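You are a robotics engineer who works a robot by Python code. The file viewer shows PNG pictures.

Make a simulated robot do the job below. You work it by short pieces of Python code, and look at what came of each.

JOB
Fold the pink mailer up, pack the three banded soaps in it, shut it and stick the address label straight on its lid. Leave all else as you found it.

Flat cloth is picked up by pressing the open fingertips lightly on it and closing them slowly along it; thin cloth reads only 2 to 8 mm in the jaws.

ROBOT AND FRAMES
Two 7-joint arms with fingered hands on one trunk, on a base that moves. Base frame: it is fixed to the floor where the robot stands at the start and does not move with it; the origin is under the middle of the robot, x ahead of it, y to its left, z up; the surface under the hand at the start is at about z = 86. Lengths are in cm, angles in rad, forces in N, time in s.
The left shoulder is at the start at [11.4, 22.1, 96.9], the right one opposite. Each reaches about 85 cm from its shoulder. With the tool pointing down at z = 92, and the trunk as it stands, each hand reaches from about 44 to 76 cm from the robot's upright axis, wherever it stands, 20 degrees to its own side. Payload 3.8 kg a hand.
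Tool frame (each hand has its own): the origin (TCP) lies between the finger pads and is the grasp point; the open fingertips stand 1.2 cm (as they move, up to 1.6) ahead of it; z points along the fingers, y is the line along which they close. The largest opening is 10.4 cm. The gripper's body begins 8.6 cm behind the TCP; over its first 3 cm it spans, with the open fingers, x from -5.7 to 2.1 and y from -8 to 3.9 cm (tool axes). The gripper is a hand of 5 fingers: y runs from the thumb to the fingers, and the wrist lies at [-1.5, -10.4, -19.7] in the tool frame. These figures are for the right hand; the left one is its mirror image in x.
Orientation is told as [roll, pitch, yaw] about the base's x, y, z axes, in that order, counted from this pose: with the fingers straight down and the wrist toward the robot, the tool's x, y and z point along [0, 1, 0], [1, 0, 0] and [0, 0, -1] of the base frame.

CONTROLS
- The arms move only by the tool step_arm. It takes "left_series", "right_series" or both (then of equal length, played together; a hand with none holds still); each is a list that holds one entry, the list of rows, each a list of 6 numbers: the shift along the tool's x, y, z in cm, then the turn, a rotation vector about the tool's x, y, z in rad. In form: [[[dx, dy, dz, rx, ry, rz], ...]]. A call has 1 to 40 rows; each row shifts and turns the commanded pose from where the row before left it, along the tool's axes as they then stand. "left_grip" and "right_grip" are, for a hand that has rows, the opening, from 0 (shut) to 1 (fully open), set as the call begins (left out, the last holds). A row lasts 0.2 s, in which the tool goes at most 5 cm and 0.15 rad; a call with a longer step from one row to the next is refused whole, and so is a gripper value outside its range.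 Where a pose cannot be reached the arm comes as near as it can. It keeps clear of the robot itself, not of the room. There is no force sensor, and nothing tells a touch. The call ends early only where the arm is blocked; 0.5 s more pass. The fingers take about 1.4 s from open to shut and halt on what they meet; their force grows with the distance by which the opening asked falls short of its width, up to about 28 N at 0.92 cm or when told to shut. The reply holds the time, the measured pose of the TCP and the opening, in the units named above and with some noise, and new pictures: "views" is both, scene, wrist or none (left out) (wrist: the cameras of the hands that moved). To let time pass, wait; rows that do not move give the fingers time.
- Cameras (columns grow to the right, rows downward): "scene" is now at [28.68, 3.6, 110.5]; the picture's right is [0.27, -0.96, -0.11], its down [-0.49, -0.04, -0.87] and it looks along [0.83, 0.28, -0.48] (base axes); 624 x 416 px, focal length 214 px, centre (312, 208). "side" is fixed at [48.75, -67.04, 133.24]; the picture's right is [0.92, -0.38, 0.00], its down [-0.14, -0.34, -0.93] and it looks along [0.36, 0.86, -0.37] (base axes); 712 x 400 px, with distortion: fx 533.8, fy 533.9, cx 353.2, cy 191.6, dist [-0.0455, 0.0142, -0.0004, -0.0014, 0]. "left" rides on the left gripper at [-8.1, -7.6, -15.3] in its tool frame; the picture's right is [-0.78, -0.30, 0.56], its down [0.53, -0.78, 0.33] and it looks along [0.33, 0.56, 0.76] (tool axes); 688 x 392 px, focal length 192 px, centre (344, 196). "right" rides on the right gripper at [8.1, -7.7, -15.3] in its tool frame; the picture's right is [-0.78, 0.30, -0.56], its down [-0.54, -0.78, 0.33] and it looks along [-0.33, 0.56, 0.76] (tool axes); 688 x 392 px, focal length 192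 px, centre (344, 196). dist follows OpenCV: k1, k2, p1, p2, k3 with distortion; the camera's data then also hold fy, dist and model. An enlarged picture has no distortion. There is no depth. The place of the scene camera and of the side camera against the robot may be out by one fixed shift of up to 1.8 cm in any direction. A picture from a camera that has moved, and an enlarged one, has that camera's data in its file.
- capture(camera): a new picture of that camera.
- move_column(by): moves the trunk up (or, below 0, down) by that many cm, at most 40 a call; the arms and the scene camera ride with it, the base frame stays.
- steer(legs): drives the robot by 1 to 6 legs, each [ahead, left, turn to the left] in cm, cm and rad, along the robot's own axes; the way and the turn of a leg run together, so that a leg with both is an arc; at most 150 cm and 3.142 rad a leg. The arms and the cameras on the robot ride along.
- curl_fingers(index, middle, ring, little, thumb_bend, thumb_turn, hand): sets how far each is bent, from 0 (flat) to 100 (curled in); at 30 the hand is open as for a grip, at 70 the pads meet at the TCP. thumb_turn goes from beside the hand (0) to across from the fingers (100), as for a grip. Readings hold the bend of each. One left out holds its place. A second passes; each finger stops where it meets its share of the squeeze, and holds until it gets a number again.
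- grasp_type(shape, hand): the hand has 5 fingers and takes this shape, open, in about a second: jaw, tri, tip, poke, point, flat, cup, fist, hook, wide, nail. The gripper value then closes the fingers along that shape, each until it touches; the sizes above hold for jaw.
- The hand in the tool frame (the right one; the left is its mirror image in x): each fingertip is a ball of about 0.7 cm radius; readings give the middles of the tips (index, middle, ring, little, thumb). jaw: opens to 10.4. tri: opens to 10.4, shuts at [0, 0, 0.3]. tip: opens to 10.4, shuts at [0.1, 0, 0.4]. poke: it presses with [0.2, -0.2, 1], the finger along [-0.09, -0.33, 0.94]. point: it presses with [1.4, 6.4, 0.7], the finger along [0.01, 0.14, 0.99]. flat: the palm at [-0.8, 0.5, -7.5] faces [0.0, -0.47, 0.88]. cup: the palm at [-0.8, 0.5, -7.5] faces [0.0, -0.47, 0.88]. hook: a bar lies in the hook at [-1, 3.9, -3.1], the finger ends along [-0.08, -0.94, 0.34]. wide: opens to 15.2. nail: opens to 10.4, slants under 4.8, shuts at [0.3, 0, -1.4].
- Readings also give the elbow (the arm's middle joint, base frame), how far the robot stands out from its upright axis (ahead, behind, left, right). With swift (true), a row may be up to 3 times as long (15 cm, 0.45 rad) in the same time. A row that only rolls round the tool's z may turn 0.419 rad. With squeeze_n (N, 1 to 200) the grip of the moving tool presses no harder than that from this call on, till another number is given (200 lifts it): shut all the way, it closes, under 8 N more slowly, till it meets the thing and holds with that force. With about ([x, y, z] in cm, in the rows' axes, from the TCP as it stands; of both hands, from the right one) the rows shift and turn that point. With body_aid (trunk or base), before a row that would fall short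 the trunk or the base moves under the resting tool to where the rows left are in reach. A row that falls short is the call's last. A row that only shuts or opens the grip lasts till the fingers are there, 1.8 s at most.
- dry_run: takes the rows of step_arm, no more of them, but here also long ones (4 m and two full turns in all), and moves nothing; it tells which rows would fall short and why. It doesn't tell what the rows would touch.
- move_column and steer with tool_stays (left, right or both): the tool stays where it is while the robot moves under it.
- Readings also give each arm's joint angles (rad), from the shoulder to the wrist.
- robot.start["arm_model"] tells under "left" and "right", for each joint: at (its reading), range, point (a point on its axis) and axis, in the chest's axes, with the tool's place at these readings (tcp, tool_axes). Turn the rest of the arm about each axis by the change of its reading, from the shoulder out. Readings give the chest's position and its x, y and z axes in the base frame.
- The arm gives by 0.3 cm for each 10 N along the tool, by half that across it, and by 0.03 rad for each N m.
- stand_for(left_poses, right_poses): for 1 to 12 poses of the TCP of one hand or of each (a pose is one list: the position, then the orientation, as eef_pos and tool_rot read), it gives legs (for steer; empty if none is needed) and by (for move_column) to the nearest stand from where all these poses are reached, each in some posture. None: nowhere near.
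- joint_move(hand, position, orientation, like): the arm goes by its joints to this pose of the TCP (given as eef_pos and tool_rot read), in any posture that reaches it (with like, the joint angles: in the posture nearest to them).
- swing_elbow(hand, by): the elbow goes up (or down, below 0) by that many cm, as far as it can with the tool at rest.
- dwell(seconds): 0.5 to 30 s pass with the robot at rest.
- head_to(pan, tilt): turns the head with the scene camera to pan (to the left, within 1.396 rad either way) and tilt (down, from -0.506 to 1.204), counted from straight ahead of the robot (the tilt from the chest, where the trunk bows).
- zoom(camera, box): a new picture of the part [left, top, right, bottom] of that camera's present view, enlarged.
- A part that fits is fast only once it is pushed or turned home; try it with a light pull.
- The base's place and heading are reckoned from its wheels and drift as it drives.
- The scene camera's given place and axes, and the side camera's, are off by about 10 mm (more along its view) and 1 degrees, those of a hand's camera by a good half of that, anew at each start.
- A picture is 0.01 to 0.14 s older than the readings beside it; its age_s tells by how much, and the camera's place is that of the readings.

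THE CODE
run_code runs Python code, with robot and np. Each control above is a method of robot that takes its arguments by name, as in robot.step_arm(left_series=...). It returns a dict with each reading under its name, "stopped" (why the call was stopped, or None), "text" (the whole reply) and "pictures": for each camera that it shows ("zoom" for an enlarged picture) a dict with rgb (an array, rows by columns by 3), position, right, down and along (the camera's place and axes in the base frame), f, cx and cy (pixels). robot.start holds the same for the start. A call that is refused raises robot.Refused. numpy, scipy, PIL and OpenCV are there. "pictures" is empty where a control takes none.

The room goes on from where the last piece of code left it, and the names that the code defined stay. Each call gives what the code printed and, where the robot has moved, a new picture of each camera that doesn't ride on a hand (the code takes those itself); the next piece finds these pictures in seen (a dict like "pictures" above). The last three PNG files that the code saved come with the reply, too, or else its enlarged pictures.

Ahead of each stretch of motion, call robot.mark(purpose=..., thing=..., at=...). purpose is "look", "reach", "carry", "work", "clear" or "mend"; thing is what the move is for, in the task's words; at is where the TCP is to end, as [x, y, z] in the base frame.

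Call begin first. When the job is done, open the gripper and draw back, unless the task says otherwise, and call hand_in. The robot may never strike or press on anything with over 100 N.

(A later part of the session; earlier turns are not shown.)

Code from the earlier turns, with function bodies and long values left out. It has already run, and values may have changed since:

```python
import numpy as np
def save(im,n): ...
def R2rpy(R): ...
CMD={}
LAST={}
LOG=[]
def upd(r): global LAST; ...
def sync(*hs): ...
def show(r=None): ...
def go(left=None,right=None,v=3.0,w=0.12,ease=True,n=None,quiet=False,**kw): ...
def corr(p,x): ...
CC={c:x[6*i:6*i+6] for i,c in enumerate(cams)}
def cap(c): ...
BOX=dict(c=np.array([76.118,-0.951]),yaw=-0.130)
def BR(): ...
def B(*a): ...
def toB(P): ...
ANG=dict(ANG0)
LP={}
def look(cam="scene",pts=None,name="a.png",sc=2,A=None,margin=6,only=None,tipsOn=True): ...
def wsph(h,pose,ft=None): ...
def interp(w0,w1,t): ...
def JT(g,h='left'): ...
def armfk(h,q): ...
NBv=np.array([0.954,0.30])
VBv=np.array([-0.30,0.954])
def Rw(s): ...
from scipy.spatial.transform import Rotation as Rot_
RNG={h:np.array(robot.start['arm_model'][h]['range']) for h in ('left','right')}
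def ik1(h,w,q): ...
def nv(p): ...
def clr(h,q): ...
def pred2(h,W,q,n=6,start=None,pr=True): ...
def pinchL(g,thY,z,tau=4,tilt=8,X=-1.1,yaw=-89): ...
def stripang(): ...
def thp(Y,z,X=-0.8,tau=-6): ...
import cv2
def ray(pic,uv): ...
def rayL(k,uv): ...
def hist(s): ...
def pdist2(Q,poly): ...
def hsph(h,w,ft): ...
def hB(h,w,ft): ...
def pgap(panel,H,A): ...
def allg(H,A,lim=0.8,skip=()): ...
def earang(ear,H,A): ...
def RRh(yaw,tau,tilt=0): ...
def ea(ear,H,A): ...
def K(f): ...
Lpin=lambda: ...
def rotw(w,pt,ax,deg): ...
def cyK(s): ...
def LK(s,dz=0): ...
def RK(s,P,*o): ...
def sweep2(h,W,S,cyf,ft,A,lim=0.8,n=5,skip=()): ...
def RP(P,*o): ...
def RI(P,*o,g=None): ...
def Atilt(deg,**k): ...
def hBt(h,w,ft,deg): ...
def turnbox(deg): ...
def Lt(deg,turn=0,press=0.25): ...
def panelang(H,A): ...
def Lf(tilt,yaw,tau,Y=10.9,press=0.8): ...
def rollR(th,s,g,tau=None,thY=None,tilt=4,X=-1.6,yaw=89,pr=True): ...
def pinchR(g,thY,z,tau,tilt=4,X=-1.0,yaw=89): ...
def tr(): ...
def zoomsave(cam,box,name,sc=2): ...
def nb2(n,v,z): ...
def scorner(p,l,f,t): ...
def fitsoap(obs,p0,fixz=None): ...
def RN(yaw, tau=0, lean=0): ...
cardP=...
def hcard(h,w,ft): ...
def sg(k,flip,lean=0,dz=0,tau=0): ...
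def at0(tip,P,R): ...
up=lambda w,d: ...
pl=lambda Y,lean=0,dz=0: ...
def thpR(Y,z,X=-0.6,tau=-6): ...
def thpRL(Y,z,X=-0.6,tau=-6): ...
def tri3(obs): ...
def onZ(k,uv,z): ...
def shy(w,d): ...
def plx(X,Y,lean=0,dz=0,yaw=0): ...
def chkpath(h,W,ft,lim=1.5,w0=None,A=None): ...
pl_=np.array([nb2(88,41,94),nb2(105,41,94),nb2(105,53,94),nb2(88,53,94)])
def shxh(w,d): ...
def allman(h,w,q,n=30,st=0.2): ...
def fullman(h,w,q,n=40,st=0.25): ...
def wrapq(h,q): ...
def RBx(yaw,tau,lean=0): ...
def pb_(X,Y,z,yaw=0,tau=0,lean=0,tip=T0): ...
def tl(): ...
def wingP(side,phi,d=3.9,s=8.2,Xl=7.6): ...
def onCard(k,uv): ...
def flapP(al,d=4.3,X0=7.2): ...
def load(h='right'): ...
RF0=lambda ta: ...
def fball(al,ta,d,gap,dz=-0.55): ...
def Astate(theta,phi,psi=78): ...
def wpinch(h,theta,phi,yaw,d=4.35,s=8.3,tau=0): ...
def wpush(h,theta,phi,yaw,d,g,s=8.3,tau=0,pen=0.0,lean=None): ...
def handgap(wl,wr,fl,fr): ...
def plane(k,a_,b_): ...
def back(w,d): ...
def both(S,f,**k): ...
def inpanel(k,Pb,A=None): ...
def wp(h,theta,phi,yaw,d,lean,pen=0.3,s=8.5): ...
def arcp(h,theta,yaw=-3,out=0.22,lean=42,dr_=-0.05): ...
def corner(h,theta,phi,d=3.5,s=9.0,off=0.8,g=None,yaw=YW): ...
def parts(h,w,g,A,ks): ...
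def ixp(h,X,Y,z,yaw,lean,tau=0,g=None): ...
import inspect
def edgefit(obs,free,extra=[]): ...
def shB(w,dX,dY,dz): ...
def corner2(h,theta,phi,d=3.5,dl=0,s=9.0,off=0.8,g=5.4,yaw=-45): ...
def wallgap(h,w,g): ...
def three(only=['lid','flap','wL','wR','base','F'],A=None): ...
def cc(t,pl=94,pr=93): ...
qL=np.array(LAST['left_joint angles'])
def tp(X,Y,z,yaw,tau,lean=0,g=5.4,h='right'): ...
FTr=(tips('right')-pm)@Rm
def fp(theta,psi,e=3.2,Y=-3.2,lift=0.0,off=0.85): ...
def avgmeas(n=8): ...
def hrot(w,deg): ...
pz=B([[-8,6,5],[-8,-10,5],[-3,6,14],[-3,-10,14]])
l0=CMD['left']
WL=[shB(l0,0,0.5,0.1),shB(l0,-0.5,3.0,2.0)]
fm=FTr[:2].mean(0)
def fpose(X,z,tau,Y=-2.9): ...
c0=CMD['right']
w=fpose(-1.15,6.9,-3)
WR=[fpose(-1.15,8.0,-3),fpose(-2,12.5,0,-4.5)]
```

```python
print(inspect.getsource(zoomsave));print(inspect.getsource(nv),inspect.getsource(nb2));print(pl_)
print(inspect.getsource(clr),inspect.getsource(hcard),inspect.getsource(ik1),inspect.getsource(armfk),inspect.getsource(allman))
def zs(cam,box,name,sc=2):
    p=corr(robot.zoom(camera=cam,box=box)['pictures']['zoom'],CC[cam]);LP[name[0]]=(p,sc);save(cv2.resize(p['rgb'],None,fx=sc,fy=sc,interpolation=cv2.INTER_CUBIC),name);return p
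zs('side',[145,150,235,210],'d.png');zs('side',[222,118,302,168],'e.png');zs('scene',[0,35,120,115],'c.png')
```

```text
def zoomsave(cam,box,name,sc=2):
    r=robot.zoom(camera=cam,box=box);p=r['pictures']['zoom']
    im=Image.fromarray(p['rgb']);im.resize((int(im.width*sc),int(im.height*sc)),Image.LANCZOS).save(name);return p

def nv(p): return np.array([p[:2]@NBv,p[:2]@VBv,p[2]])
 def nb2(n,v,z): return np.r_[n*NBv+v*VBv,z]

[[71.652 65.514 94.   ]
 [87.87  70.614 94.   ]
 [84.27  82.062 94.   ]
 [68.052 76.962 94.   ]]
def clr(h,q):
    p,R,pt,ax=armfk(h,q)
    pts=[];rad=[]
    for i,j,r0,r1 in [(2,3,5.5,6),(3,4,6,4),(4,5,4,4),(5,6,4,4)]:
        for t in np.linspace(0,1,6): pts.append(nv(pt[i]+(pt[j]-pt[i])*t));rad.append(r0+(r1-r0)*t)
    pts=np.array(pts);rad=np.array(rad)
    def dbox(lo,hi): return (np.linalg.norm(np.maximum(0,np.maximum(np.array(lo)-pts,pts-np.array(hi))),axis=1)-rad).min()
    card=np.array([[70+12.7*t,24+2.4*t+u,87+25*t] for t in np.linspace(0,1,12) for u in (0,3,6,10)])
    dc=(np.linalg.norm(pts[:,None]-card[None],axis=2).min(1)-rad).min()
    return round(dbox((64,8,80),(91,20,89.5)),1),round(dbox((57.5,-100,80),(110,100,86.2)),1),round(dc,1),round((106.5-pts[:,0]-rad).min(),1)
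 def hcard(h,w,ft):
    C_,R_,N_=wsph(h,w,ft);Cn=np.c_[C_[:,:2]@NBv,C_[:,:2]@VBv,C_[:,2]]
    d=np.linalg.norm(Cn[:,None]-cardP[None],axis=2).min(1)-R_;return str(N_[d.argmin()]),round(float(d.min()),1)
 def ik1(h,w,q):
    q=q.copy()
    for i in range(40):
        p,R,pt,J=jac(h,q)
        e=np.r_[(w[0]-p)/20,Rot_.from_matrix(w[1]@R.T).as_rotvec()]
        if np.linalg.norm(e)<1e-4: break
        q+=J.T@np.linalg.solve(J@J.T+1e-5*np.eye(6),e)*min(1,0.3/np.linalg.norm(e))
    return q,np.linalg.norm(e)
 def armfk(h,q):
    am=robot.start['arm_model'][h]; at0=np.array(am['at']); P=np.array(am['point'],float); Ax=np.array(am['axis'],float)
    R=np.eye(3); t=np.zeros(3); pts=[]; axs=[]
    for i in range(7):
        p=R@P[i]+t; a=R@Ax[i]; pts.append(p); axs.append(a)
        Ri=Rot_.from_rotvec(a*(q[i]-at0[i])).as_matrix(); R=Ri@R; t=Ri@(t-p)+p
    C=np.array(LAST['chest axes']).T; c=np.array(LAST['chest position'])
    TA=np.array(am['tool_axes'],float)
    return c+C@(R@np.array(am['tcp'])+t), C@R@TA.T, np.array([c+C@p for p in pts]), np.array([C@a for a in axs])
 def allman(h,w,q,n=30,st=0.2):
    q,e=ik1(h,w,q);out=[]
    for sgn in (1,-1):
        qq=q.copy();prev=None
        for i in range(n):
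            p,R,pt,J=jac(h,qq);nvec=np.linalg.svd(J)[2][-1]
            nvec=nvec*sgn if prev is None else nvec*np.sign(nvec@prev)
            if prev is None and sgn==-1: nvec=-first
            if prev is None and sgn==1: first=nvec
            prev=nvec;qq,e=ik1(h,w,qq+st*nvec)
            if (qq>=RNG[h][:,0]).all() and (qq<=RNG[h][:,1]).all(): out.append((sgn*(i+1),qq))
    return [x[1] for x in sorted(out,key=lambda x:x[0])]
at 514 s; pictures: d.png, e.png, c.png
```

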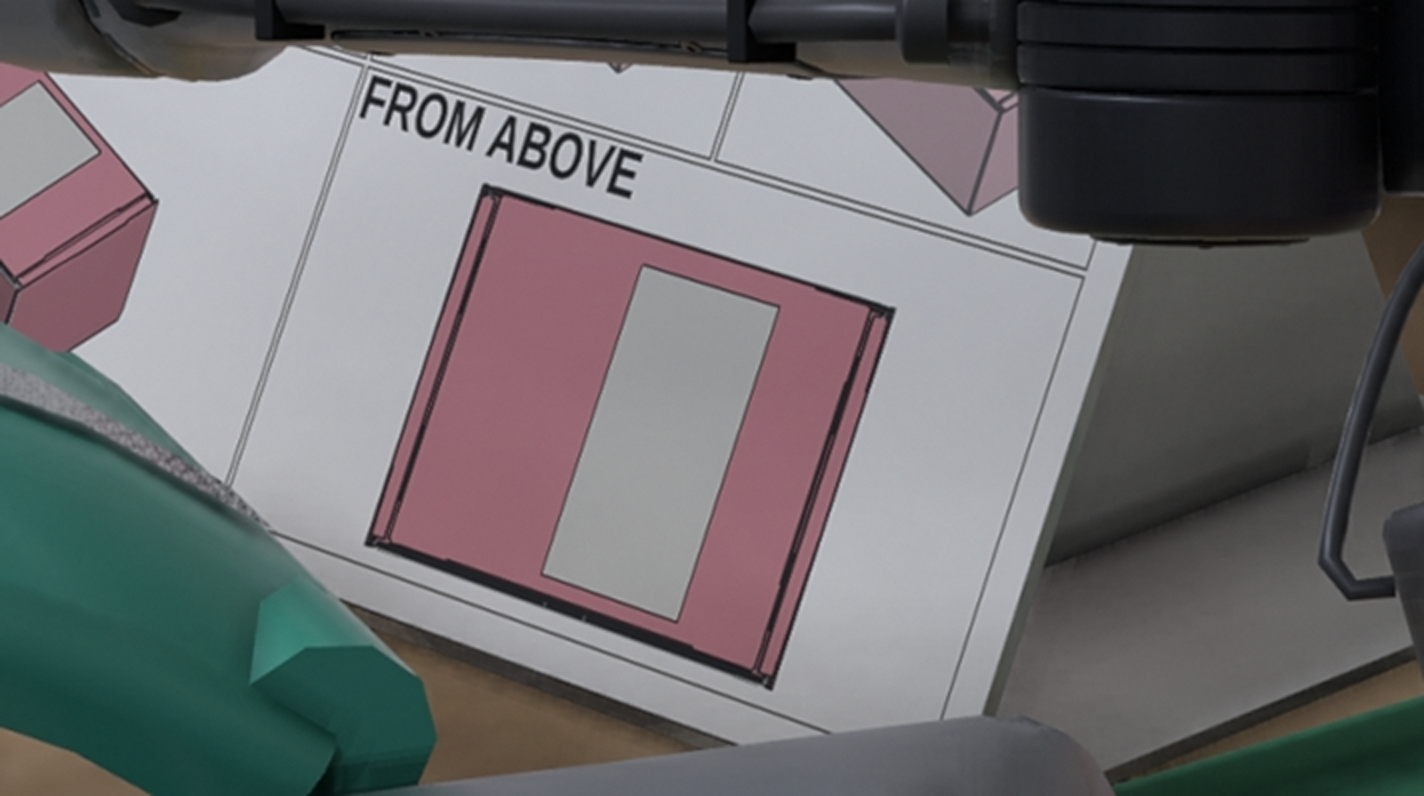

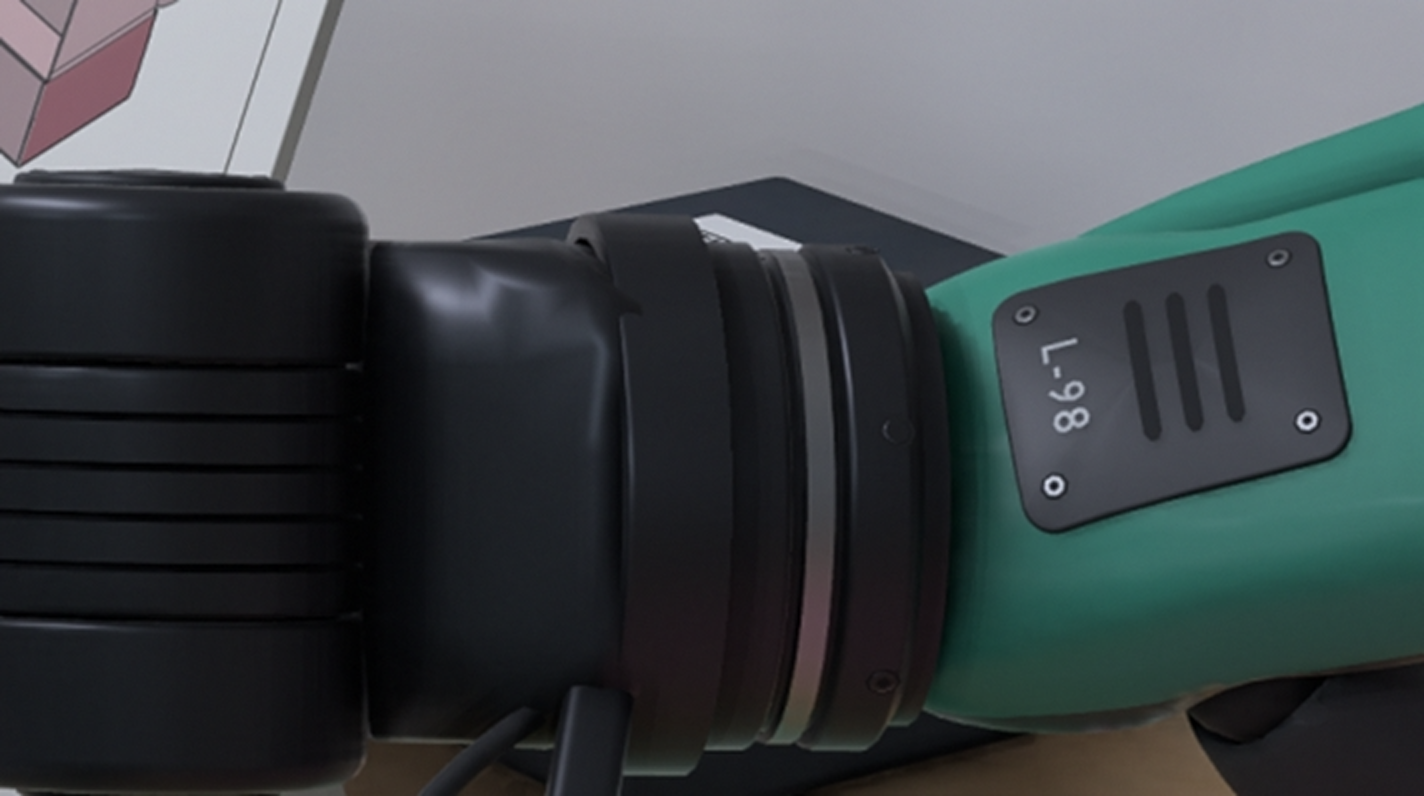

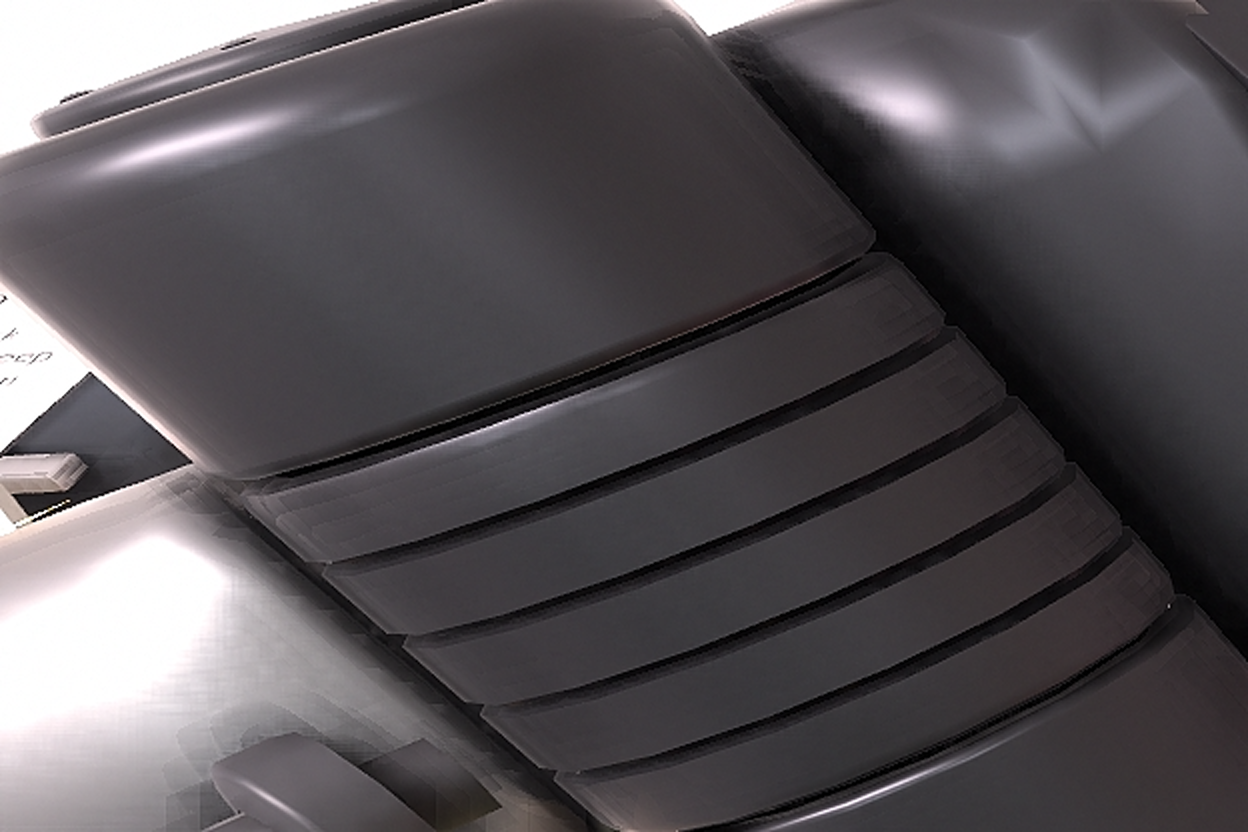

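```python
Hh=cv2.getPerspectiveTransform(np.float32([[484,184],[895,310],[772,689],[365,544]]),np.float32([[6.8,11.48],[6.8,-11.48],[-6.8,-11.48],[-6.8,11.48]]))
Lc=cv2.perspectiveTransform(np.float32([[[643,265],[779,307],[678,622],[542,574],[545,605],[585,618]]]),Hh)[0];print(Lc.round(2),Lc[:4].mean(0))
p=zs('scene',[0,220,300,416],'c.png')
save(cv2.resize(robot.start['pictures']['scene']['rgb'],None,fx=2,fy=2,interpolation=cv2.INTER_CUBIC),'d.png')
save(cv2.resize(robot.start['pictures']['side']['rgb'],None,fx=2,fy=2,interpolation=cv2.INTER_CUBIC),'e.png')
print({k:v for k,v in LAST.items() if k not in('pictures','text') and not k.startswith(('left','right'))});print(RNG)
```

```text
[[ 5.71  1.78]
 [ 5.72 -5.75]
 [-5.71 -5.84]
 [-5.71  1.77]
 [-6.7   1.1 ]
 [-6.66 -1.14]] [ 0.002 -2.011]
{'stopped': None, 'time': 514.5, 'trunk travel left (down, up)': [-17.4, 28.2], 'robot x, y, heading': [30.81, -1.21, 0.223], 'stands out': [64.2, 36.1, 54.7, 40.8], 'chest position': [33.98, -0.45, 110.01], 'chest axes': [[0.9553, 0.2136, -0.2045], [-0.2182, 0.9759, -0.0002], [0.1996, 0.0448, 0.9789]], 'head pan, tilt': [0.0, 0.848]}
{'left': array([[-1.152,  2.967],
       [-0.401,  2.566],
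       [-2.566,  2.566],
       [ 0.035,  2.513],
       [-2.862,  2.862],
       [-2.007,  2.007],
       [-3.002,  3.002]]), 'right': array([[-1.152,  2.967],
       [-0.401,  2.566],
       [-2.566,  2.566],
       [ 0.035,  2.513],
       [-2.862,  2.862],
       [-2.007,  2.007],
       [-3.002,  3.002]])}
at 514 s; pictures: c.png, d.png, e.png
```

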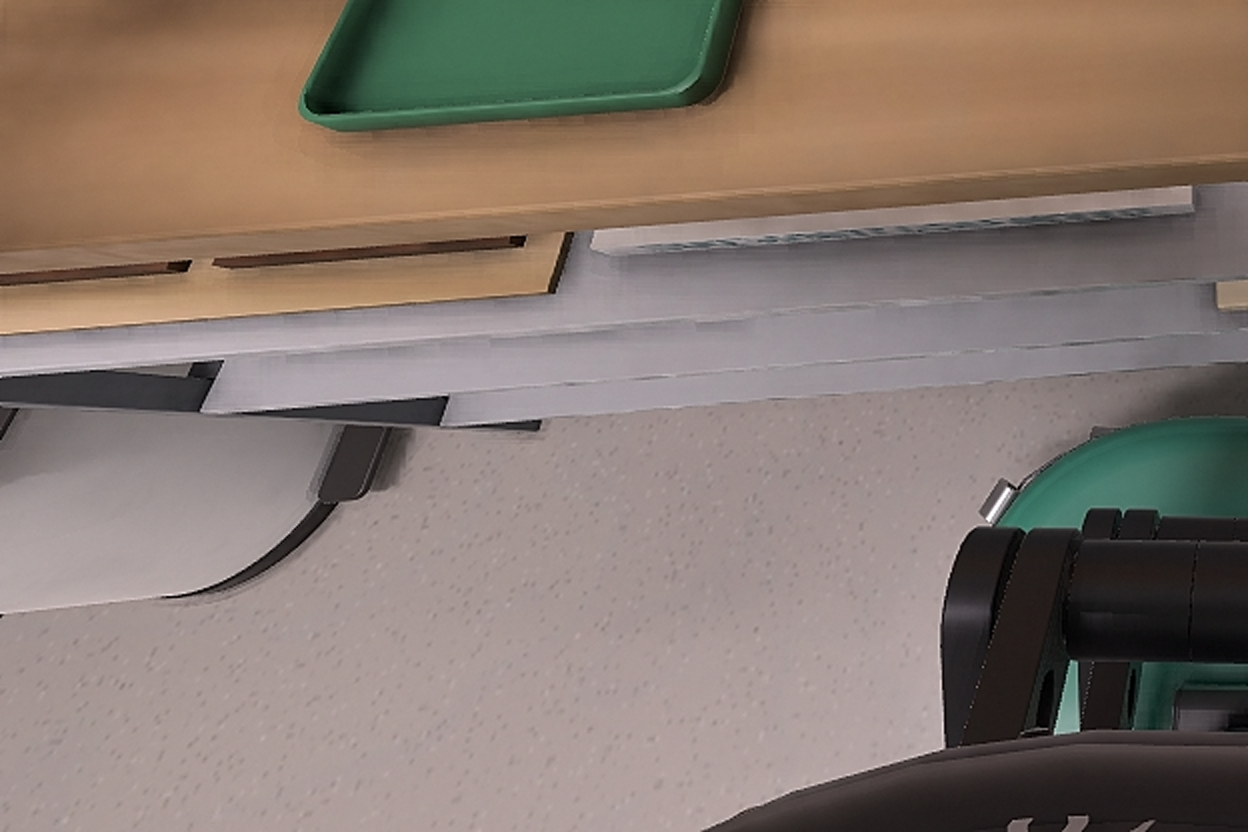

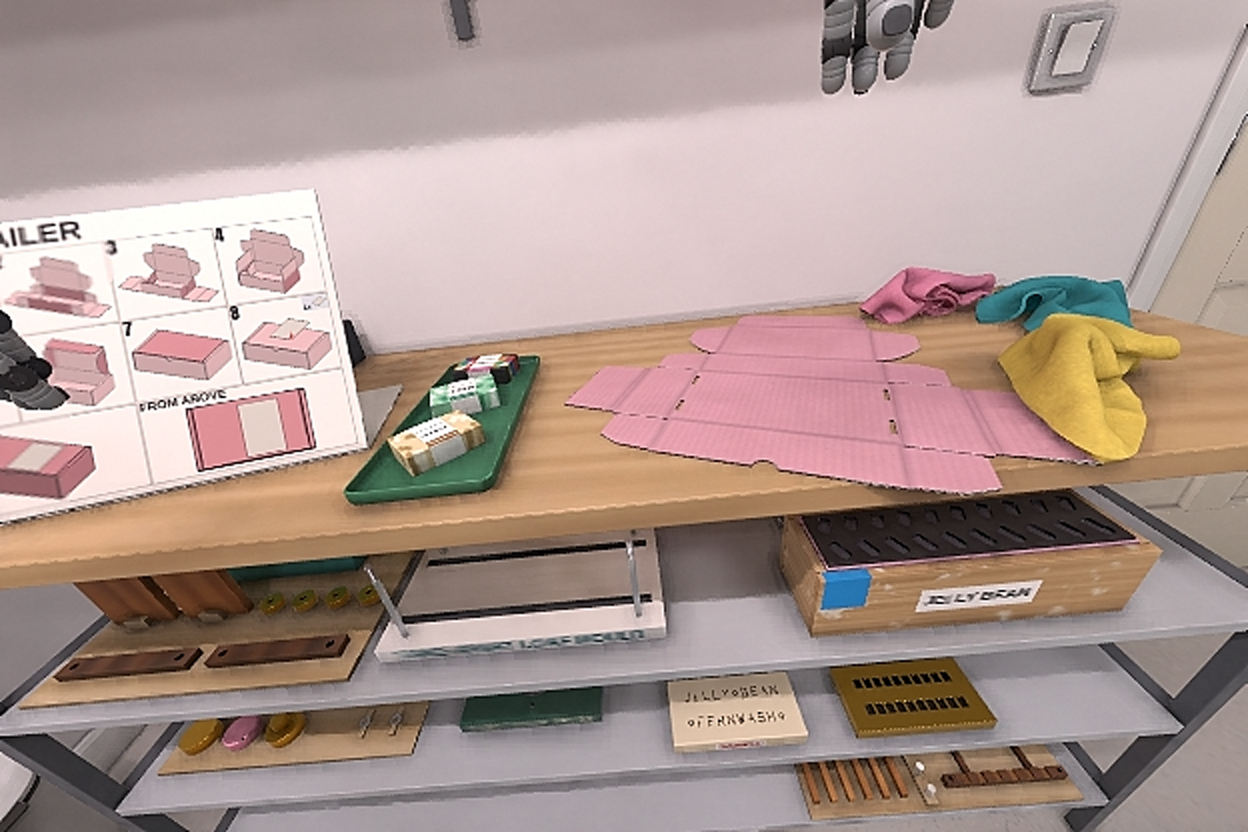

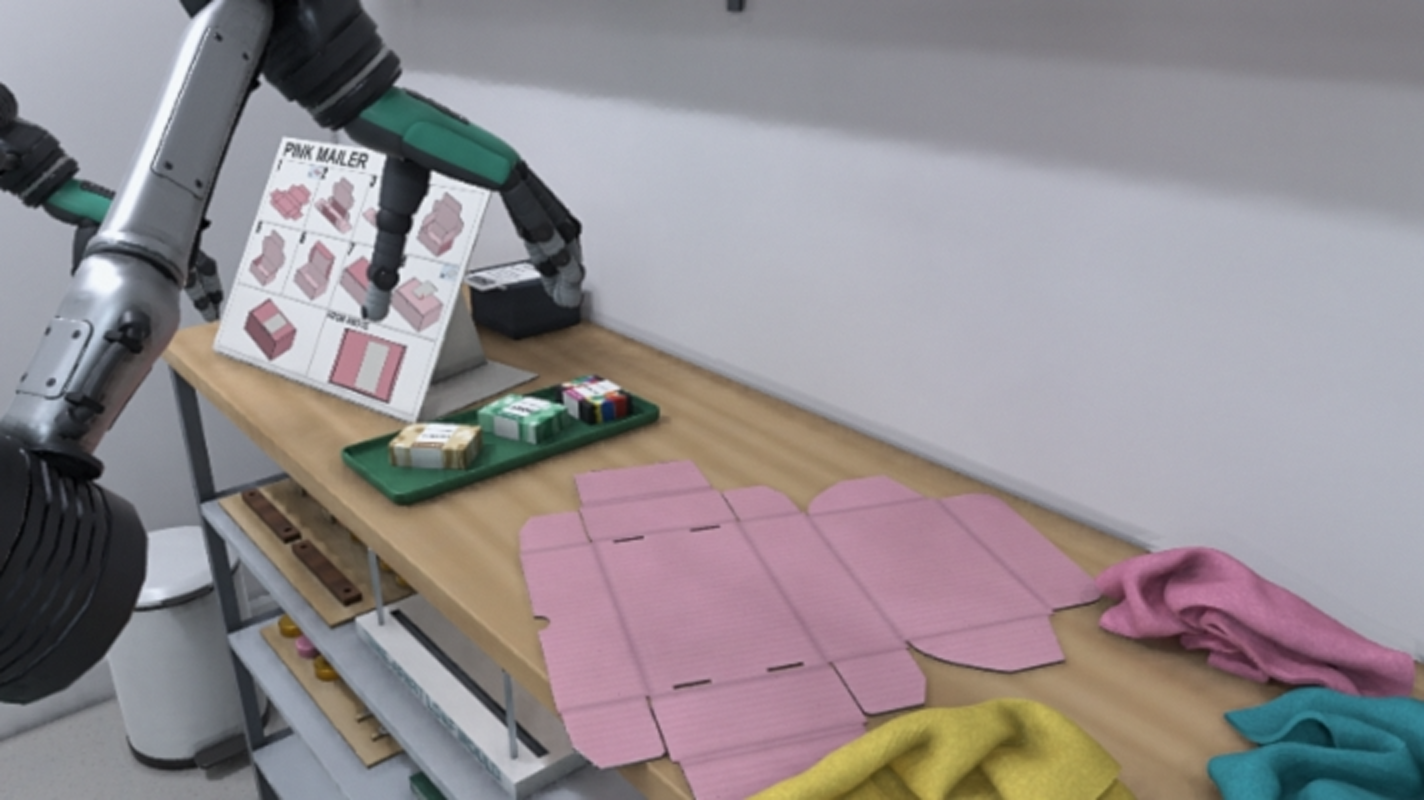

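```python
import time
NB3=np.r_[NBv,0];VB3=np.r_[VBv,0];UP=np.array([0,0,1.])
def Rlab(gam,beta=0,yaw=0.0,rev=True,base=None):
    "label frame: long axis along NB (or base yaw), near end raised by gam"
    a_=(0.3047 if base is None else base)+np.radians(yaw);f=np.array([np.cos(a_),np.sin(a_),0]);l=np.cross(UP,f)
    g=np.radians(gam);z=f*np.cos(g)-UP*np.sin(g);n=f*np.sin(g)+UP*np.cos(g)
    z=z*np.cos(np.radians(beta))+l*np.sin(np.radians(beta));y=-n if rev else n
    return np.c_[np.cross(y,z),y,z]
print(cardP.min(0),cardP.max(0),len(cardP))
CH0=(np.array(LAST['chest position']),np.array(LAST['chest axes']))
def setchest(dv=0,dz=0,dn=0,turn=0):
    c0=np.r_[LAST['robot x, y, heading'][:2],0];Rz=Rot_.from_euler('z',turn).as_matrix()
    LAST['chest position']=list(c0+Rz@(CH0[0]-c0)+dv*VB3+dn*NB3+dz*UP);LAST['chest axes']=(CH0[1]@Rz.T).tolist()
def armcard(h,q):
    p,R,pt,ax=armfk(h,q);pts=[];rad=[]
    for i,j,r0,r1 in [(2,3,4.5,5.5),(3,4,5.5,3),(4,5,3,3.5),(5,6,4,4)]:
        for t in np.linspace(0,1,7): pts.append(nv(pt[i]+(pt[j]-pt[i])*t));rad.append(r0+(r1-r0)*t)
    pts=np.array(pts);return float((np.linalg.norm(pts[:,None]-cardP[None],axis=2).min(1)-np.array(rad)).min())
def sols(h,w,n=40,seed=0):
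    rg=np.random.default_rng(seed);out=[]
    for i in range(n):
        q,e=ik1(h,w,rg.uniform(RNG[h][:,0],RNG[h][:,1]));q=(q+np.pi)%(2*np.pi)-np.pi
        if e<1e-3 and (q>RNG[h][:,0]+0.05).all() and (q<RNG[h][:,1]-0.05).all(): out.append(q)
    return out
Pg=nb2(92.2,47.2,93.8)
t0=time.time()
for gam in (35,50):
    w=(Pg,Rlab(gam));print('gam',gam,hcard('left',w,JT(.3)),nv(w[0]+w[1]@np.array([1.5,-10.4,-19.7])).round(1))
    for dv,dz in [(9,8),(9,16),(18,16)]:
        setchest(dv,dz);S=sols('left',w,30)
        S=sorted(S,key=lambda q:-armcard('left',q))[:3]
        for q in S: print(dv,dz,np.round(q,2),'card',round(armcard('left',q),1),'el',nv(armfk('left',q)[2][3]).round(0))
setchest();print(time.time()-t0)
```

```text
[65.74 22.9  86.3 ] [ 82.7   51.88 112.  ] 280
gam 35 ('wrist', -0.5) [ 82.   45.7 113.6]
9 8 [ 2.21  0.03  2.21  1.41 -1.84 -0.94  1.9 ] card -0.1 el [ 65.  21. 128.]
9 8 [ 2.22  0.04  2.22  1.41  1.29  0.93 -1.24] card -0.1 el [ 65.  21. 128.]
9 8 [ 2.29  0.1   2.32  1.41  1.15  0.85 -1.2 ] card -0.1 el [ 64.  23. 130.]
9 16 [ 2.06  0.09  2.29  1.34 -1.73 -0.84  1.83] card -0.1 el [ 67.  23. 131.]
9 16 [-0.94  1.94  0.64  1.34 -1.31  0.78  0.11] card -0.1 el [ 52.  45. 128.]
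9 16 [ 2.1   0.13  2.36  1.35  1.33  0.79 -1.29] card -0.1 el [ 66.  24. 132.]
18 16 [ 2.02 -0.23  2.21  1.55 -1.5  -0.89  1.86] card -0.1 el [ 66.  22. 130.]
18 16 [-1.04  1.96  0.82  1.55 -1.58  0.84  0.47] card -0.1 el [ 53.  54. 127.]
18 16 [-0.87  2.05  0.56  1.55 -1.46  0.74  0.46] card -0.1 el [ 54.  53. 130.]
gam 50 ('wrist', 4.4) [ 87.5  45.7 115.6]
9 8 [ 2.12  0.09  2.16  1.11  1.    1.19 -0.91] card 3.7 el [ 66.  23. 125.]
9 8 [ 2.1   0.08  2.14  1.11 -2.11 -1.2   2.22] card 3.7 el [ 66.  22. 125.]
9 8 [-0.92  2.07  0.8   1.11 -1.21  1.29  0.01] card 2.3 el [ 55.  43. 122.]
9 16 [ 1.99  0.14  2.27  1.06  1.02  1.06 -0.91] card 4.6 el [ 67.  24. 129.]
9 16 [ 1.95  0.11  2.19  1.06 -2.03 -1.1   2.21] card 4.4 el [ 67.  23. 128.]
9 16 [-1.07  2.14  0.71  1.05 -1.09  1.09 -0.03] card 3.8 el [ 57.  42. 128.]
18 16 [ 2.11 -0.04  2.4   1.29  0.95  0.93 -0.82] card 5.0 el [ 66.  27. 133.]
18 16 [ 1.95 -0.18  2.12  1.29 -1.86 -1.1   2.22] card 4.4 el [ 67.  24. 129.]
18 16 [-1.01  2.19  0.7   1.29 -1.19  1.04  0.25] card 4.3 el [ 58.  50. 130.]
2.5889484882354736
at 514 s; pictures: none, as the robot has not moved
```

```python
f0_,f1_,t0_,t1_=np.array([71.3,23.8,86.3]),np.array([62,64,86.3]),np.array([84,26.5,112.7]),np.array([74.7,66.5,112.7])
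cardP=np.array([(f0_+(f1_-f0_)*u)*(1-t)+(t0_+(t1_-t0_)*u)*t for u in np.linspace(0,1,28) for t in np.linspace(0,1,20)])
for gam in (50,60):
    w=(Pg,Rlab(gam));print('gam',gam,hcard('left',w,JT(.3)))
    for dv,dz in [(9,12),(9,20),(15,20),(15,27)]:
        setchest(dv,dz);S=[q for q in sols('left',w,60) if q[2]<0 and q[0]>0]
        S=sorted(S,key=lambda q:-armcard('left',q))[:3]
        for q in S: print(dv,dz,np.round(q,2),'card',round(armcard('left',q),1),'el',nv(armfk('left',q)[2][3]).round(0))
setchest();print(LAST['left_joint angles'])
```

```text
gam 50 ('wrist', 3.5)
9 12 [ 2.2   1.01 -2.49  1.1  -1.09  1.15 -0.02] card 2.4 el [ 56.  42. 126.]
9 12 [ 1.98  1.1  -2.09  1.1  -1.33  1.27  0.02] card 1.5 el [ 55.  44. 123.]
9 12 [ 1.77  1.14 -1.74  1.1  -1.5   1.36  0.04] card 0.8 el [ 55.  44. 121.]
9 20 [ 1.99  0.93 -2.51  0.99 -0.97  0.99 -0.09] card 3.3 el [ 59.  41. 131.]
9 20 [ 1.73  1.05 -1.97  0.99 -1.34  1.14 -0.01] card 2.5 el [ 57.  42. 127.]
9 20 [ 1.63  1.06 -1.8   0.99 -1.43  1.18 -0.  ] card 2.2 el [ 56.  43. 126.]
15 20 [ 1.7   1.05 -1.89  1.17 -1.46  1.15  0.19] card 2.5 el [ 57.  49. 127.]
15 20 [ 1.69  1.05 -1.87  1.17  1.67 -1.16 -2.95] card 2.4 el [ 57.  49. 127.]
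15 20 [ 1.67  1.06 -1.84  1.17  1.66 -1.17 -2.95] card 2.4 el [ 57.  49. 127.]
15 27 [ 1.83  0.83 -2.47  1.01 -0.99  0.84  0.05] card 3.9 el [ 61.  44. 135.]
15 27 [ 1.52  0.95 -1.84  1.01 -1.45  1.03  0.14] card 3.2 el [ 58.  47. 131.]
15 27 [ 1.5   0.96 -1.8   1.01 -1.47  1.05  0.14] card 3.2 el [ 58.  47. 130.]
gam 60 ('wrist', 6.5)
9 12 [ 1.92  0.91 -2.1   0.8  -1.22  1.46 -0.09] card 2.8 el [ 60.  40. 123.]
9 12 [ 1.75  0.95 -1.73  0.8  -1.47  1.56 -0.07] card 1.8 el [ 59.  40. 120.]
9 12 [ 1.65  0.95 -1.52  0.8  -1.6   1.61 -0.07] card 1.2 el [ 59.  40. 119.]
9 20 [ 1.81  0.78 -2.39  0.65  2.24 -1.27  2.94] card 4.7 el [ 62.  37. 128.]
9 20 [ 1.68  0.84 -1.98  0.65 -1.24  1.36 -0.15] card 3.9 el [ 61.  38. 126.]
9 20 [ 1.61  0.86 -1.78  0.65 -1.38  1.4  -0.14] card 3.4 el [ 61.  38. 125.]
15 20 [ 1.69  0.89 -1.9   0.91 -1.35  1.35  0.07] card 4.1 el [ 60.  45. 127.]
15 20 [ 1.63  0.9  -1.78  0.91 -1.43  1.39  0.08] card 3.7 el [ 60.  45. 126.]
15 20 [ 1.34  0.88 -1.19  0.91 -1.8   1.55  0.07] card 1.9 el [ 59.  45. 121.]
15 27 [ 1.5   0.77 -1.81  0.69 -1.36  1.26 -0.01] card 4.8 el [ 61.  42. 129.]
15 27 [ 1.5   0.77 -1.8   0.69 -1.36  1.26 -0.01] card 4.8 el [ 61.  42. 129.]
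15 27 [ 1.4   0.78 -1.56  0.69 -1.55  1.33 -0.  ] card 4.3 el [ 61.  43. 128.]
[1.225, 1.147, -1.119, 2.29, 0.056, -0.813, 0.684]
at 514 s; pictures: none, as the robot has not moved
```

```python
seenT=set()
for r in LOG:
    k=r.get('trunk travel left (down, up)')
    if k is None or round(k[0]) in seenT: continue
    seenT.add(round(k[0]));b=r['robot x, y, heading'];d=np.array(r['chest position'])[:2]-b[:2]
    print(r['time'],k,round(d@[np.cos(b[2]),np.sin(b[2])],1),r['chest position'][2],round(r['chest axes'][0][2],3))
def track(h,W,q,n=8):
    w0=W[0];out=[]
    for w in W:
        m=99
        for t in np.linspace(0,1,n+1)[1:]:
            q,e=ik1(h,interp(w0,w,t),q);m=min(m,armcard(h,q))
        mg=np.minimum(q-RNG[h][:,0],RNG[h][:,1]-q).min()
        out.append((np.round(q,2).tolist(),'card',round(m,1),'lim',round(float(mg),2),'el',nv(armfk(h,q)[2][3]).round(0).tolist(),'' if e<1e-3 else 'ERR'));w0=w
    return out,q
for dv,dz in [(10,14),(10,20),(14,18)]:
    setchest(dv,dz);print(dv,dz)
    W=[(Pg,Rlab(56)),(Pg+np.array([0,0,13]),Rlab(56)),(nb2(88,15,107),Rlab(56)),(B(np.array([3.,-2,17.5])),Rlab(60,base=BOX['yaw'])),(B(np.array([-4.5,-2,8.5])),Rlab(35,base=BOX['yaw']))]
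    o,q=track('left',W,np.array([1.75,0.95,-2.0,0.9,-1.3,1.3,0]))
    for x_ in o: print('  ',*x_)
setchest()
```

```text
3.8 [-29.5, 16.1] -0.9 122.1 -0.073
9.3 [-29.2, 16.4] -1.0 122.06 -0.072
308.0 [-17.3, 28.3] 3.3 109.65 -0.209
10 14
   [1.86, 1.0, -1.99, 0.95, -1.33, 1.37, -0.01] card 2.7 lim 0.58 el [58.0, 43.0, 124.0] 
   [2.11, 1.02, -1.96, 0.97, -1.37, 1.64, 0.0] card 3.9 lim 0.37 el [57.0, 43.0, 128.0] 
   [2.13, 0.73, -1.88, 1.55, -1.27, 1.54, 0.85] card 7.4 lim 0.47 el [62.0, 36.0, 131.0] 
   [2.76, -0.13, 0.49, 4.77, -2.72, 1.21, 6.37] card 15.8 lim -3.37 el [52.0, 18.0, 149.0] ERR
   [5.16, -1.87, -7.26, 7.48, -14.45, -0.96, -2.8] card 27.7 lim -11.59 el [47.0, -7.0, 124.0] 
10 20
   [1.72, 0.94, -1.99, 0.86, -1.28, 1.26, -0.05] card 3.4 lim 0.58 el [59.0, 41.0, 127.0] 
   [2.0, 1.03, -1.97, 0.99, -1.36, 1.51, 0.01] card 4.7 lim 0.49 el [57.0, 43.0, 132.0] 
   [2.04, 0.73, -1.92, 1.56, -1.33, 1.43, 0.86] card 7.4 lim 0.58 el [63.0, 36.0, 134.0] 
   [-0.73, 1.35, -1.53, 5.01, 1.7, -3.55, 0.25] card 15.8 lim -2.5 el [33.0, 49.0, 124.0] ERR
   [-2.48, 3.99, -3.11, 7.4, 2.23, -4.87, 0.49] card 29.1 lim -4.88 el [47.0, -2.0, 113.0] 
14 18
   [1.8, 0.97, -2.0, 1.03, -1.33, 1.28, 0.1] card 3.4 lim 0.56 el [59.0, 46.0, 126.0] 
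   [2.05, 1.03, -1.97, 1.11, -1.37, 1.55, 0.13] card 4.6 lim 0.46 el [57.0, 47.0, 131.0] 
   [2.05, 0.63, -1.89, 1.52, -1.3, 1.46, 0.92] card 7.4 lim 0.55 el [64.0, 38.0, 133.0] 
   [14.67, -7.15, 8.6, -11.74, 16.66, 17.43, 3.56] card 15.8 lim -15.42 el [56.0, 3.0, 132.0] ERR
   [16.53, -2.39, 2.98, -11.64, 11.89, 11.07, -2.45] card 21.2 lim -13.57 el [51.0, 4.0, 112.0]
at 514 s; pictures: none, as the robot has not moved
```

```python
print(robot.start['chest position'],robot.start['chest axes'][0],robot.start.get('trunk travel left (down, up)'))
def setchest2(dv=0,dz=0):
    b=LAST['robot x, y, heading'];hd=b[2];k=dz/12.4
    off=3.3-4.2*k;pit=np.arcsin(0.2045)-0.136*k
    LAST['chest position']=list(np.r_[b[0]+off*np.cos(hd),b[1]+off*np.sin(hd),CH0[0][2]+dz]+dv*VB3)
    LAST['chest axes']=Rot_.from_euler('yz',[pit,hd]).as_matrix().T.tolist()
setchest2(0,12);print(nv(armfk('left',qL)[2][1]).round(1))
qa,e=ik1('left',(CMD['left'][0]+12*UP,CMD['left'][1]),np.array(LAST['left_joint angles']));print(qa.round(2))
wpre=(nb2(90,4,105),Rlab(52))
qb,e=ik1('left',wpre,np.array([2.05,0.7,-1.95,1.4,-1.3,1.5,0.8]));print(qb.round(2),e)
wr12=(CMD['right'][0]+12*UP,CMD['right'][1])
for t in np.linspace(0,1,9):
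    q=qa+(qb-qa)*t;p,R,pt,ax=armfk('left',q);C_,R_,N_=wsph('left',(p,R),JT(.5))
    print(round(t,2),nv(p).round(0),'zmin',(C_[:,2]-R_).min().round(0),'zmax',(C_[:,2]+R_).max().round(0),'NBmax',(C_[:,:2]@NBv+R_).max().round(0),hcard('left',(p,R),JT(.5)),round(armcard('left',q),1),handgap((p,R),wr12,JT(.5),JT(.5,'right')))
for dv in (22,27):
    setchest2(dv,12)
    o,q=track('left',[(wpre[0]+dv*VB3,wpre[1]),(nb2(90,45,102),Rlab(55)),(Pg,Rlab(55)),(Pg+np.array([0,0,12]),Rlab(55))],qb)
    for x_ in o: print(dv,*x_)
setchest()
```

```text
[7.82, 0.0, 98.32] [0.9295, 0.0, -0.3689] [-7.5, 38.1]
[ 34.   11.4 121.7]
[ 1.17  1.07 -1.19  2.14  0.06 -0.74  0.68]
[ 1.97  0.57 -1.93  1.29 -1.27  1.47  0.75] 1.614911703974462e-08
0.0 [ 89.  -1. 111.] zmin 108.0 zmax 122.0 NBmax 92.0 ('wrist', 21.0) 19.0 (9.6, 'index')
0.12 [ 90.  -6. 114.] zmin 107.0 zmax 123.0 NBmax 92.0 ('wrist', 20.5) 17.8 (4.6, 'middle')
0.25 [ 90. -11. 115.] zmin 106.0 zmax 124.0 NBmax 91.0 ('wrist', 20.2) 16.7 (0.0, 'index')
0.38 [ 88. -14. 115.] zmin 106.0 zmax 123.0 NBmax 91.0 ('wrist', 20.3) 16.1 (-1.8, 'little')
0.5 [ 87. -16. 112.] zmin 106.0 zmax 123.0 NBmax 90.0 ('wrist', 20.5) 15.8 (-1.8, 'little')
0.62 [ 86. -15. 108.] zmin 106.0 zmax 124.0 NBmax 90.0 ('cam', 18.3) 15.8 (-1.5, 'little')
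0.75 [ 87. -11. 105.] zmin 102.0 zmax 126.0 NBmax 90.0 ('cam', 15.5) 16.5 (2.4, 'little')
0.88 [ 88.  -5. 103.] zmin 100.0 zmax 128.0 NBmax 92.0 ('cam', 13.6) 17.7 (7.3, 'wrist')
1.0 [ 90.   4. 105.] zmin 102.0 zmax 131.0 NBmax 94.0 ('cam', 15.1) 19.6 (7.9, 'wrist')
22 [1.97, 0.57, -1.93, 1.29, -1.27, 1.47, 0.75] card 5.3 lim 0.54 el [60.0, 45.0, 129.0] 
22 [1.95, 0.88, -2.0, 1.22, -1.31, 1.5, 0.36] card 4.5 lim 0.51 el [56.0, 52.0, 127.0] 
22 [1.77, 0.8, -2.01, 1.01, -1.3, 1.36, 0.24] card 2.7 lim 0.55 el [58.0, 51.0, 123.0] 
22 [1.97, 0.8, -1.98, 1.01, -1.28, 1.59, 0.24] card 3.8 lim 0.42 el [57.0, 51.0, 128.0] 
27 [1.97, 0.57, -1.93, 1.29, -1.27, 1.47, 0.75] card 5.2 lim 0.54 el [60.0, 50.0, 129.0] 
27 [1.95, 0.81, -1.99, 1.26, -1.3, 1.49, 0.47] card 4.8 lim 0.52 el [57.0, 56.0, 127.0] 
27 [1.78, 0.75, -2.01, 1.08, -1.3, 1.35, 0.36] card 2.9 lim 0.56 el [59.0, 54.0, 124.0] 
27 [1.97, 0.75, -1.97, 1.08, -1.27, 1.57, 0.36] card 4.1 lim 0.43 el [58.0, 54.0, 128.0]
at 514 s; pictures: none, as the robot has not moved
```

```python
wrw=pb_(-2,-22,13,45,12,0)
pred2('right',[wrw],np.array(LAST['right_joint angles']))
setchest2(0,12);wr12=(wrw[0]+12*UP,wrw[1])
print([handgap(armfk('left',qa+(qb-qa)*t)[:2],wr12,JT(.5),JT(.5,'right'))[0] for t in np.linspace(0,1,9)])
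C_,R_,N_=wsph('right',wr12,JT(.5,'right'));print((C_[:,2]+R_).max(),(C_[:,:2]@NBv+R_).max())
setchest()
```

```text
0 el [ 52.5 -56.  108.1] wr [ 82.6 -45.8 116.8] [ 1.66  0.91 -1.19  1.44  1.84 -1.08 -0.49] clr [9. 9. 9. 9.] 
[25.3, 20.6, 15.8, 12.8, 11.9, 13.7, 17.8, 23.8, 29.6]
133.13067043017145 96.69684937656008
at 514 s; pictures: none, as the robot has not moved
```

```python
robot.mark(purpose='clear',thing='shut pink mailer',at=list(map(float,wrw[0])))
go(right=[wrw],v=3.5,w=0.14,quiet=True)
robot.mark(purpose='reach',thing='address label on the dispenser',at=list(map(float,nb2(92.2,47.2,93.8))))
r=upd(robot.move_column(by=12));print(r['stopped'],r['chest position'],r['chest axes'][0]);sync();show()
qa=np.array(LAST['left_joint angles'])
qb,e=ik1('left',wpre,qb);print(qb.round(2))
for t in np.linspace(0,1,7):
    q=qa+(qb-qa)*t;p,R,pt,ax=armfk('left',q);C_,R_,N_=wsph('left',(p,R),JT(.5))
    print(round(t,2),nv(p).round(0),'zmin',(C_[:,2]-R_).min().round(0),'zmax',(C_[:,2]+R_).max().round(0),hcard('left',(p,R),JT(.5)),round(armcard('left',q),1),handgap((p,R),CMD['right'],JT(.5),JT(.5,'right')))
zs('side',[222,118,302,168],'e.png')
```

```text
None [30.21, -1.21, 122.28] [0.9734, 0.2176, -0.0714]
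t 518.3 stopped: None
left [84.9, 25.99, 110.88] [0.802, -0.602, -0.695] err [0. 0. 0.] gap 5.28 bend [49.0, 49.0, 50.0, 49.0, 50.0, 100.0] elbow [37.97, 45.47, 108.15] q [0.74, 0.91, -0.72, 2.14, 0.14, -0.77, 0.32]
right [96.93, -5.27, 111.43] [0.005, -0.203, 1.16] err [0. 0. 0.] gap 5.38 bend [49.0, 50.0, 49.0, 49.0, 50.0, 100.0] elbow [65.61, -31.59, 114.89] q [1.26, 0.6, -0.64, 1.21, 1.44, -1.35, -0.57]
[ 1.97  0.57 -1.93  1.31 -1.27  1.46  0.75]
0.0 [ 89.  -1. 111.] zmin 108.0 zmax 122.0 ('wrist', 20.9) 18.4 (25.5, 'index')
0.17 [ 90.  -8. 117.] zmin 107.0 zmax 125.0 ('wrist', 21.4) 17.0 (18.5, 'index')
0.33 [ 88. -16. 118.] zmin 106.0 zmax 125.0 ('wrist', 22.3) 15.9 (12.1, 'index')
0.5 [ 85. -20. 115.] zmin 105.0 zmax 122.0 ('wrist', 23.1) 15.7 (10.3, 'middle')
0.67 [ 84. -19. 108.] zmin 106.0 zmax 124.0 ('cam', 21.1) 16.0 (13.1, 'ring')
0.83 [ 86. -10. 103.] zmin 100.0 zmax 127.0 ('cam', 16.1) 17.1 (19.8, 'little')
1.0 [ 90.   4. 105.] zmin 102.0 zmax 131.0 ('cam', 15.1) 19.6 (29.7, 'palm')
at 518 s; pictures: scene, side, e.png
```

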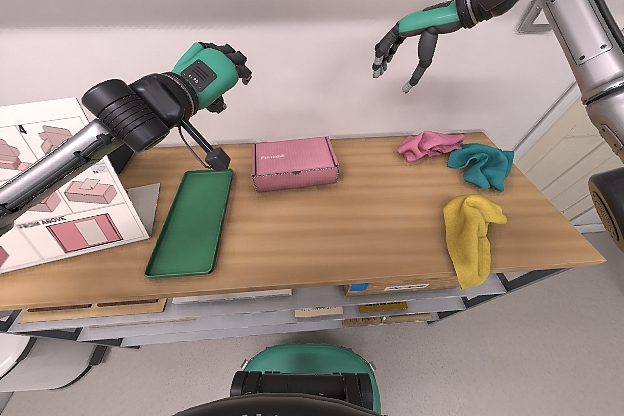

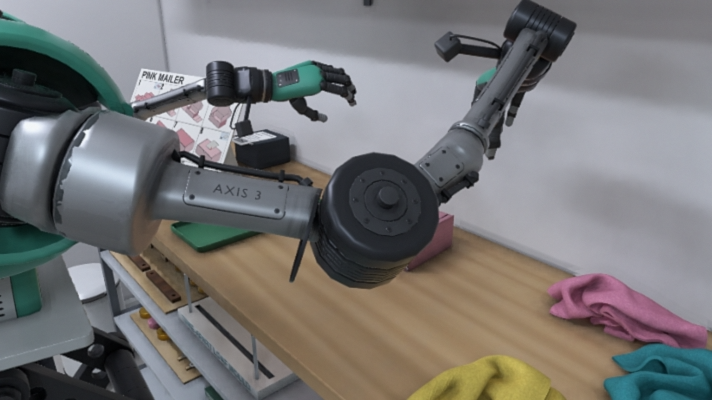

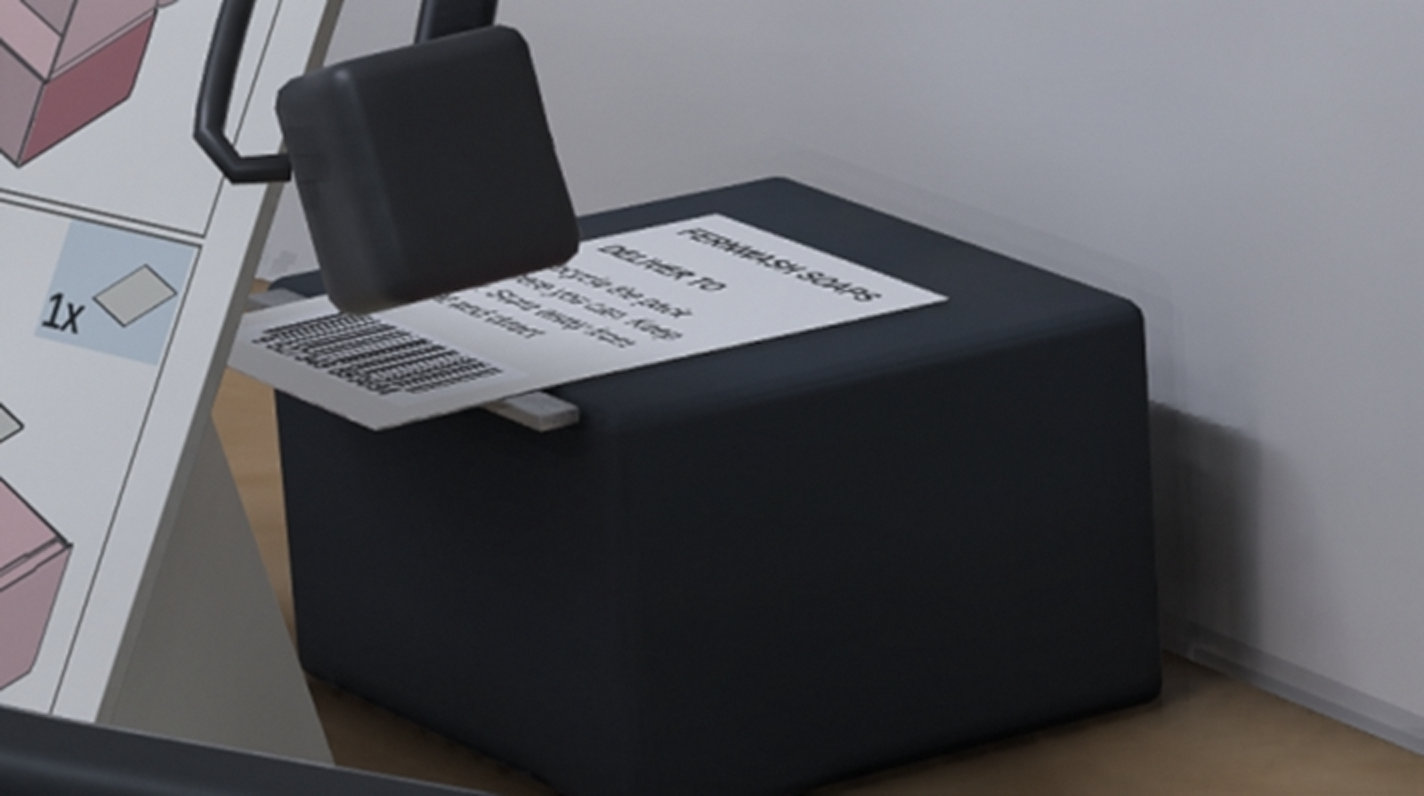

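```python
r=upd(robot.joint_move(hand='left',position=list(map(float,wpre[0])),orientation=list(map(float,R2rpy(wpre[1]))),like=list(map(float,qb))))
print(r['stopped']);AM=avgmeas(6)
for h in AM: CMD[h]=AM[h]
show();print((CMD['left'][0]-wpre[0]).round(2))
zs('side',[222,118,302,178],'e.png')
p=cap('left');LP['a']=(p,2);save(cv2.resize(p['rgb'],None,fx=2,fy=2,interpolation=cv2.INTER_CUBIC),'a.png')
```

```text
None
t 522.0 stopped: None
left [84.72, 30.83, 105.09] [0.001, 0.665, -2.834] err [-0.  0. -0.] gap 5.32 bend [49.0, 49.0, 49.0, 49.0, 50.0, 100.0] elbow [50.58, 39.87, 128.9] q [1.94, 0.58, -1.9, 1.3, -1.3, 1.47, 0.76]
right [96.79, -5.19, 111.62] [0.004, -0.203, 1.16] err [0. 0. 0.] gap 5.38 bend [49.0, 50.0, 49.0, 49.0, 50.0, 100.0] elbow [65.68, -31.63, 114.95] q [1.26, 0.6, -0.64, 1.21, 1.44, -1.35, -0.57]
[0.06 0.01 0.09]
at 522 s; pictures: scene, side, e.png, a.png
```

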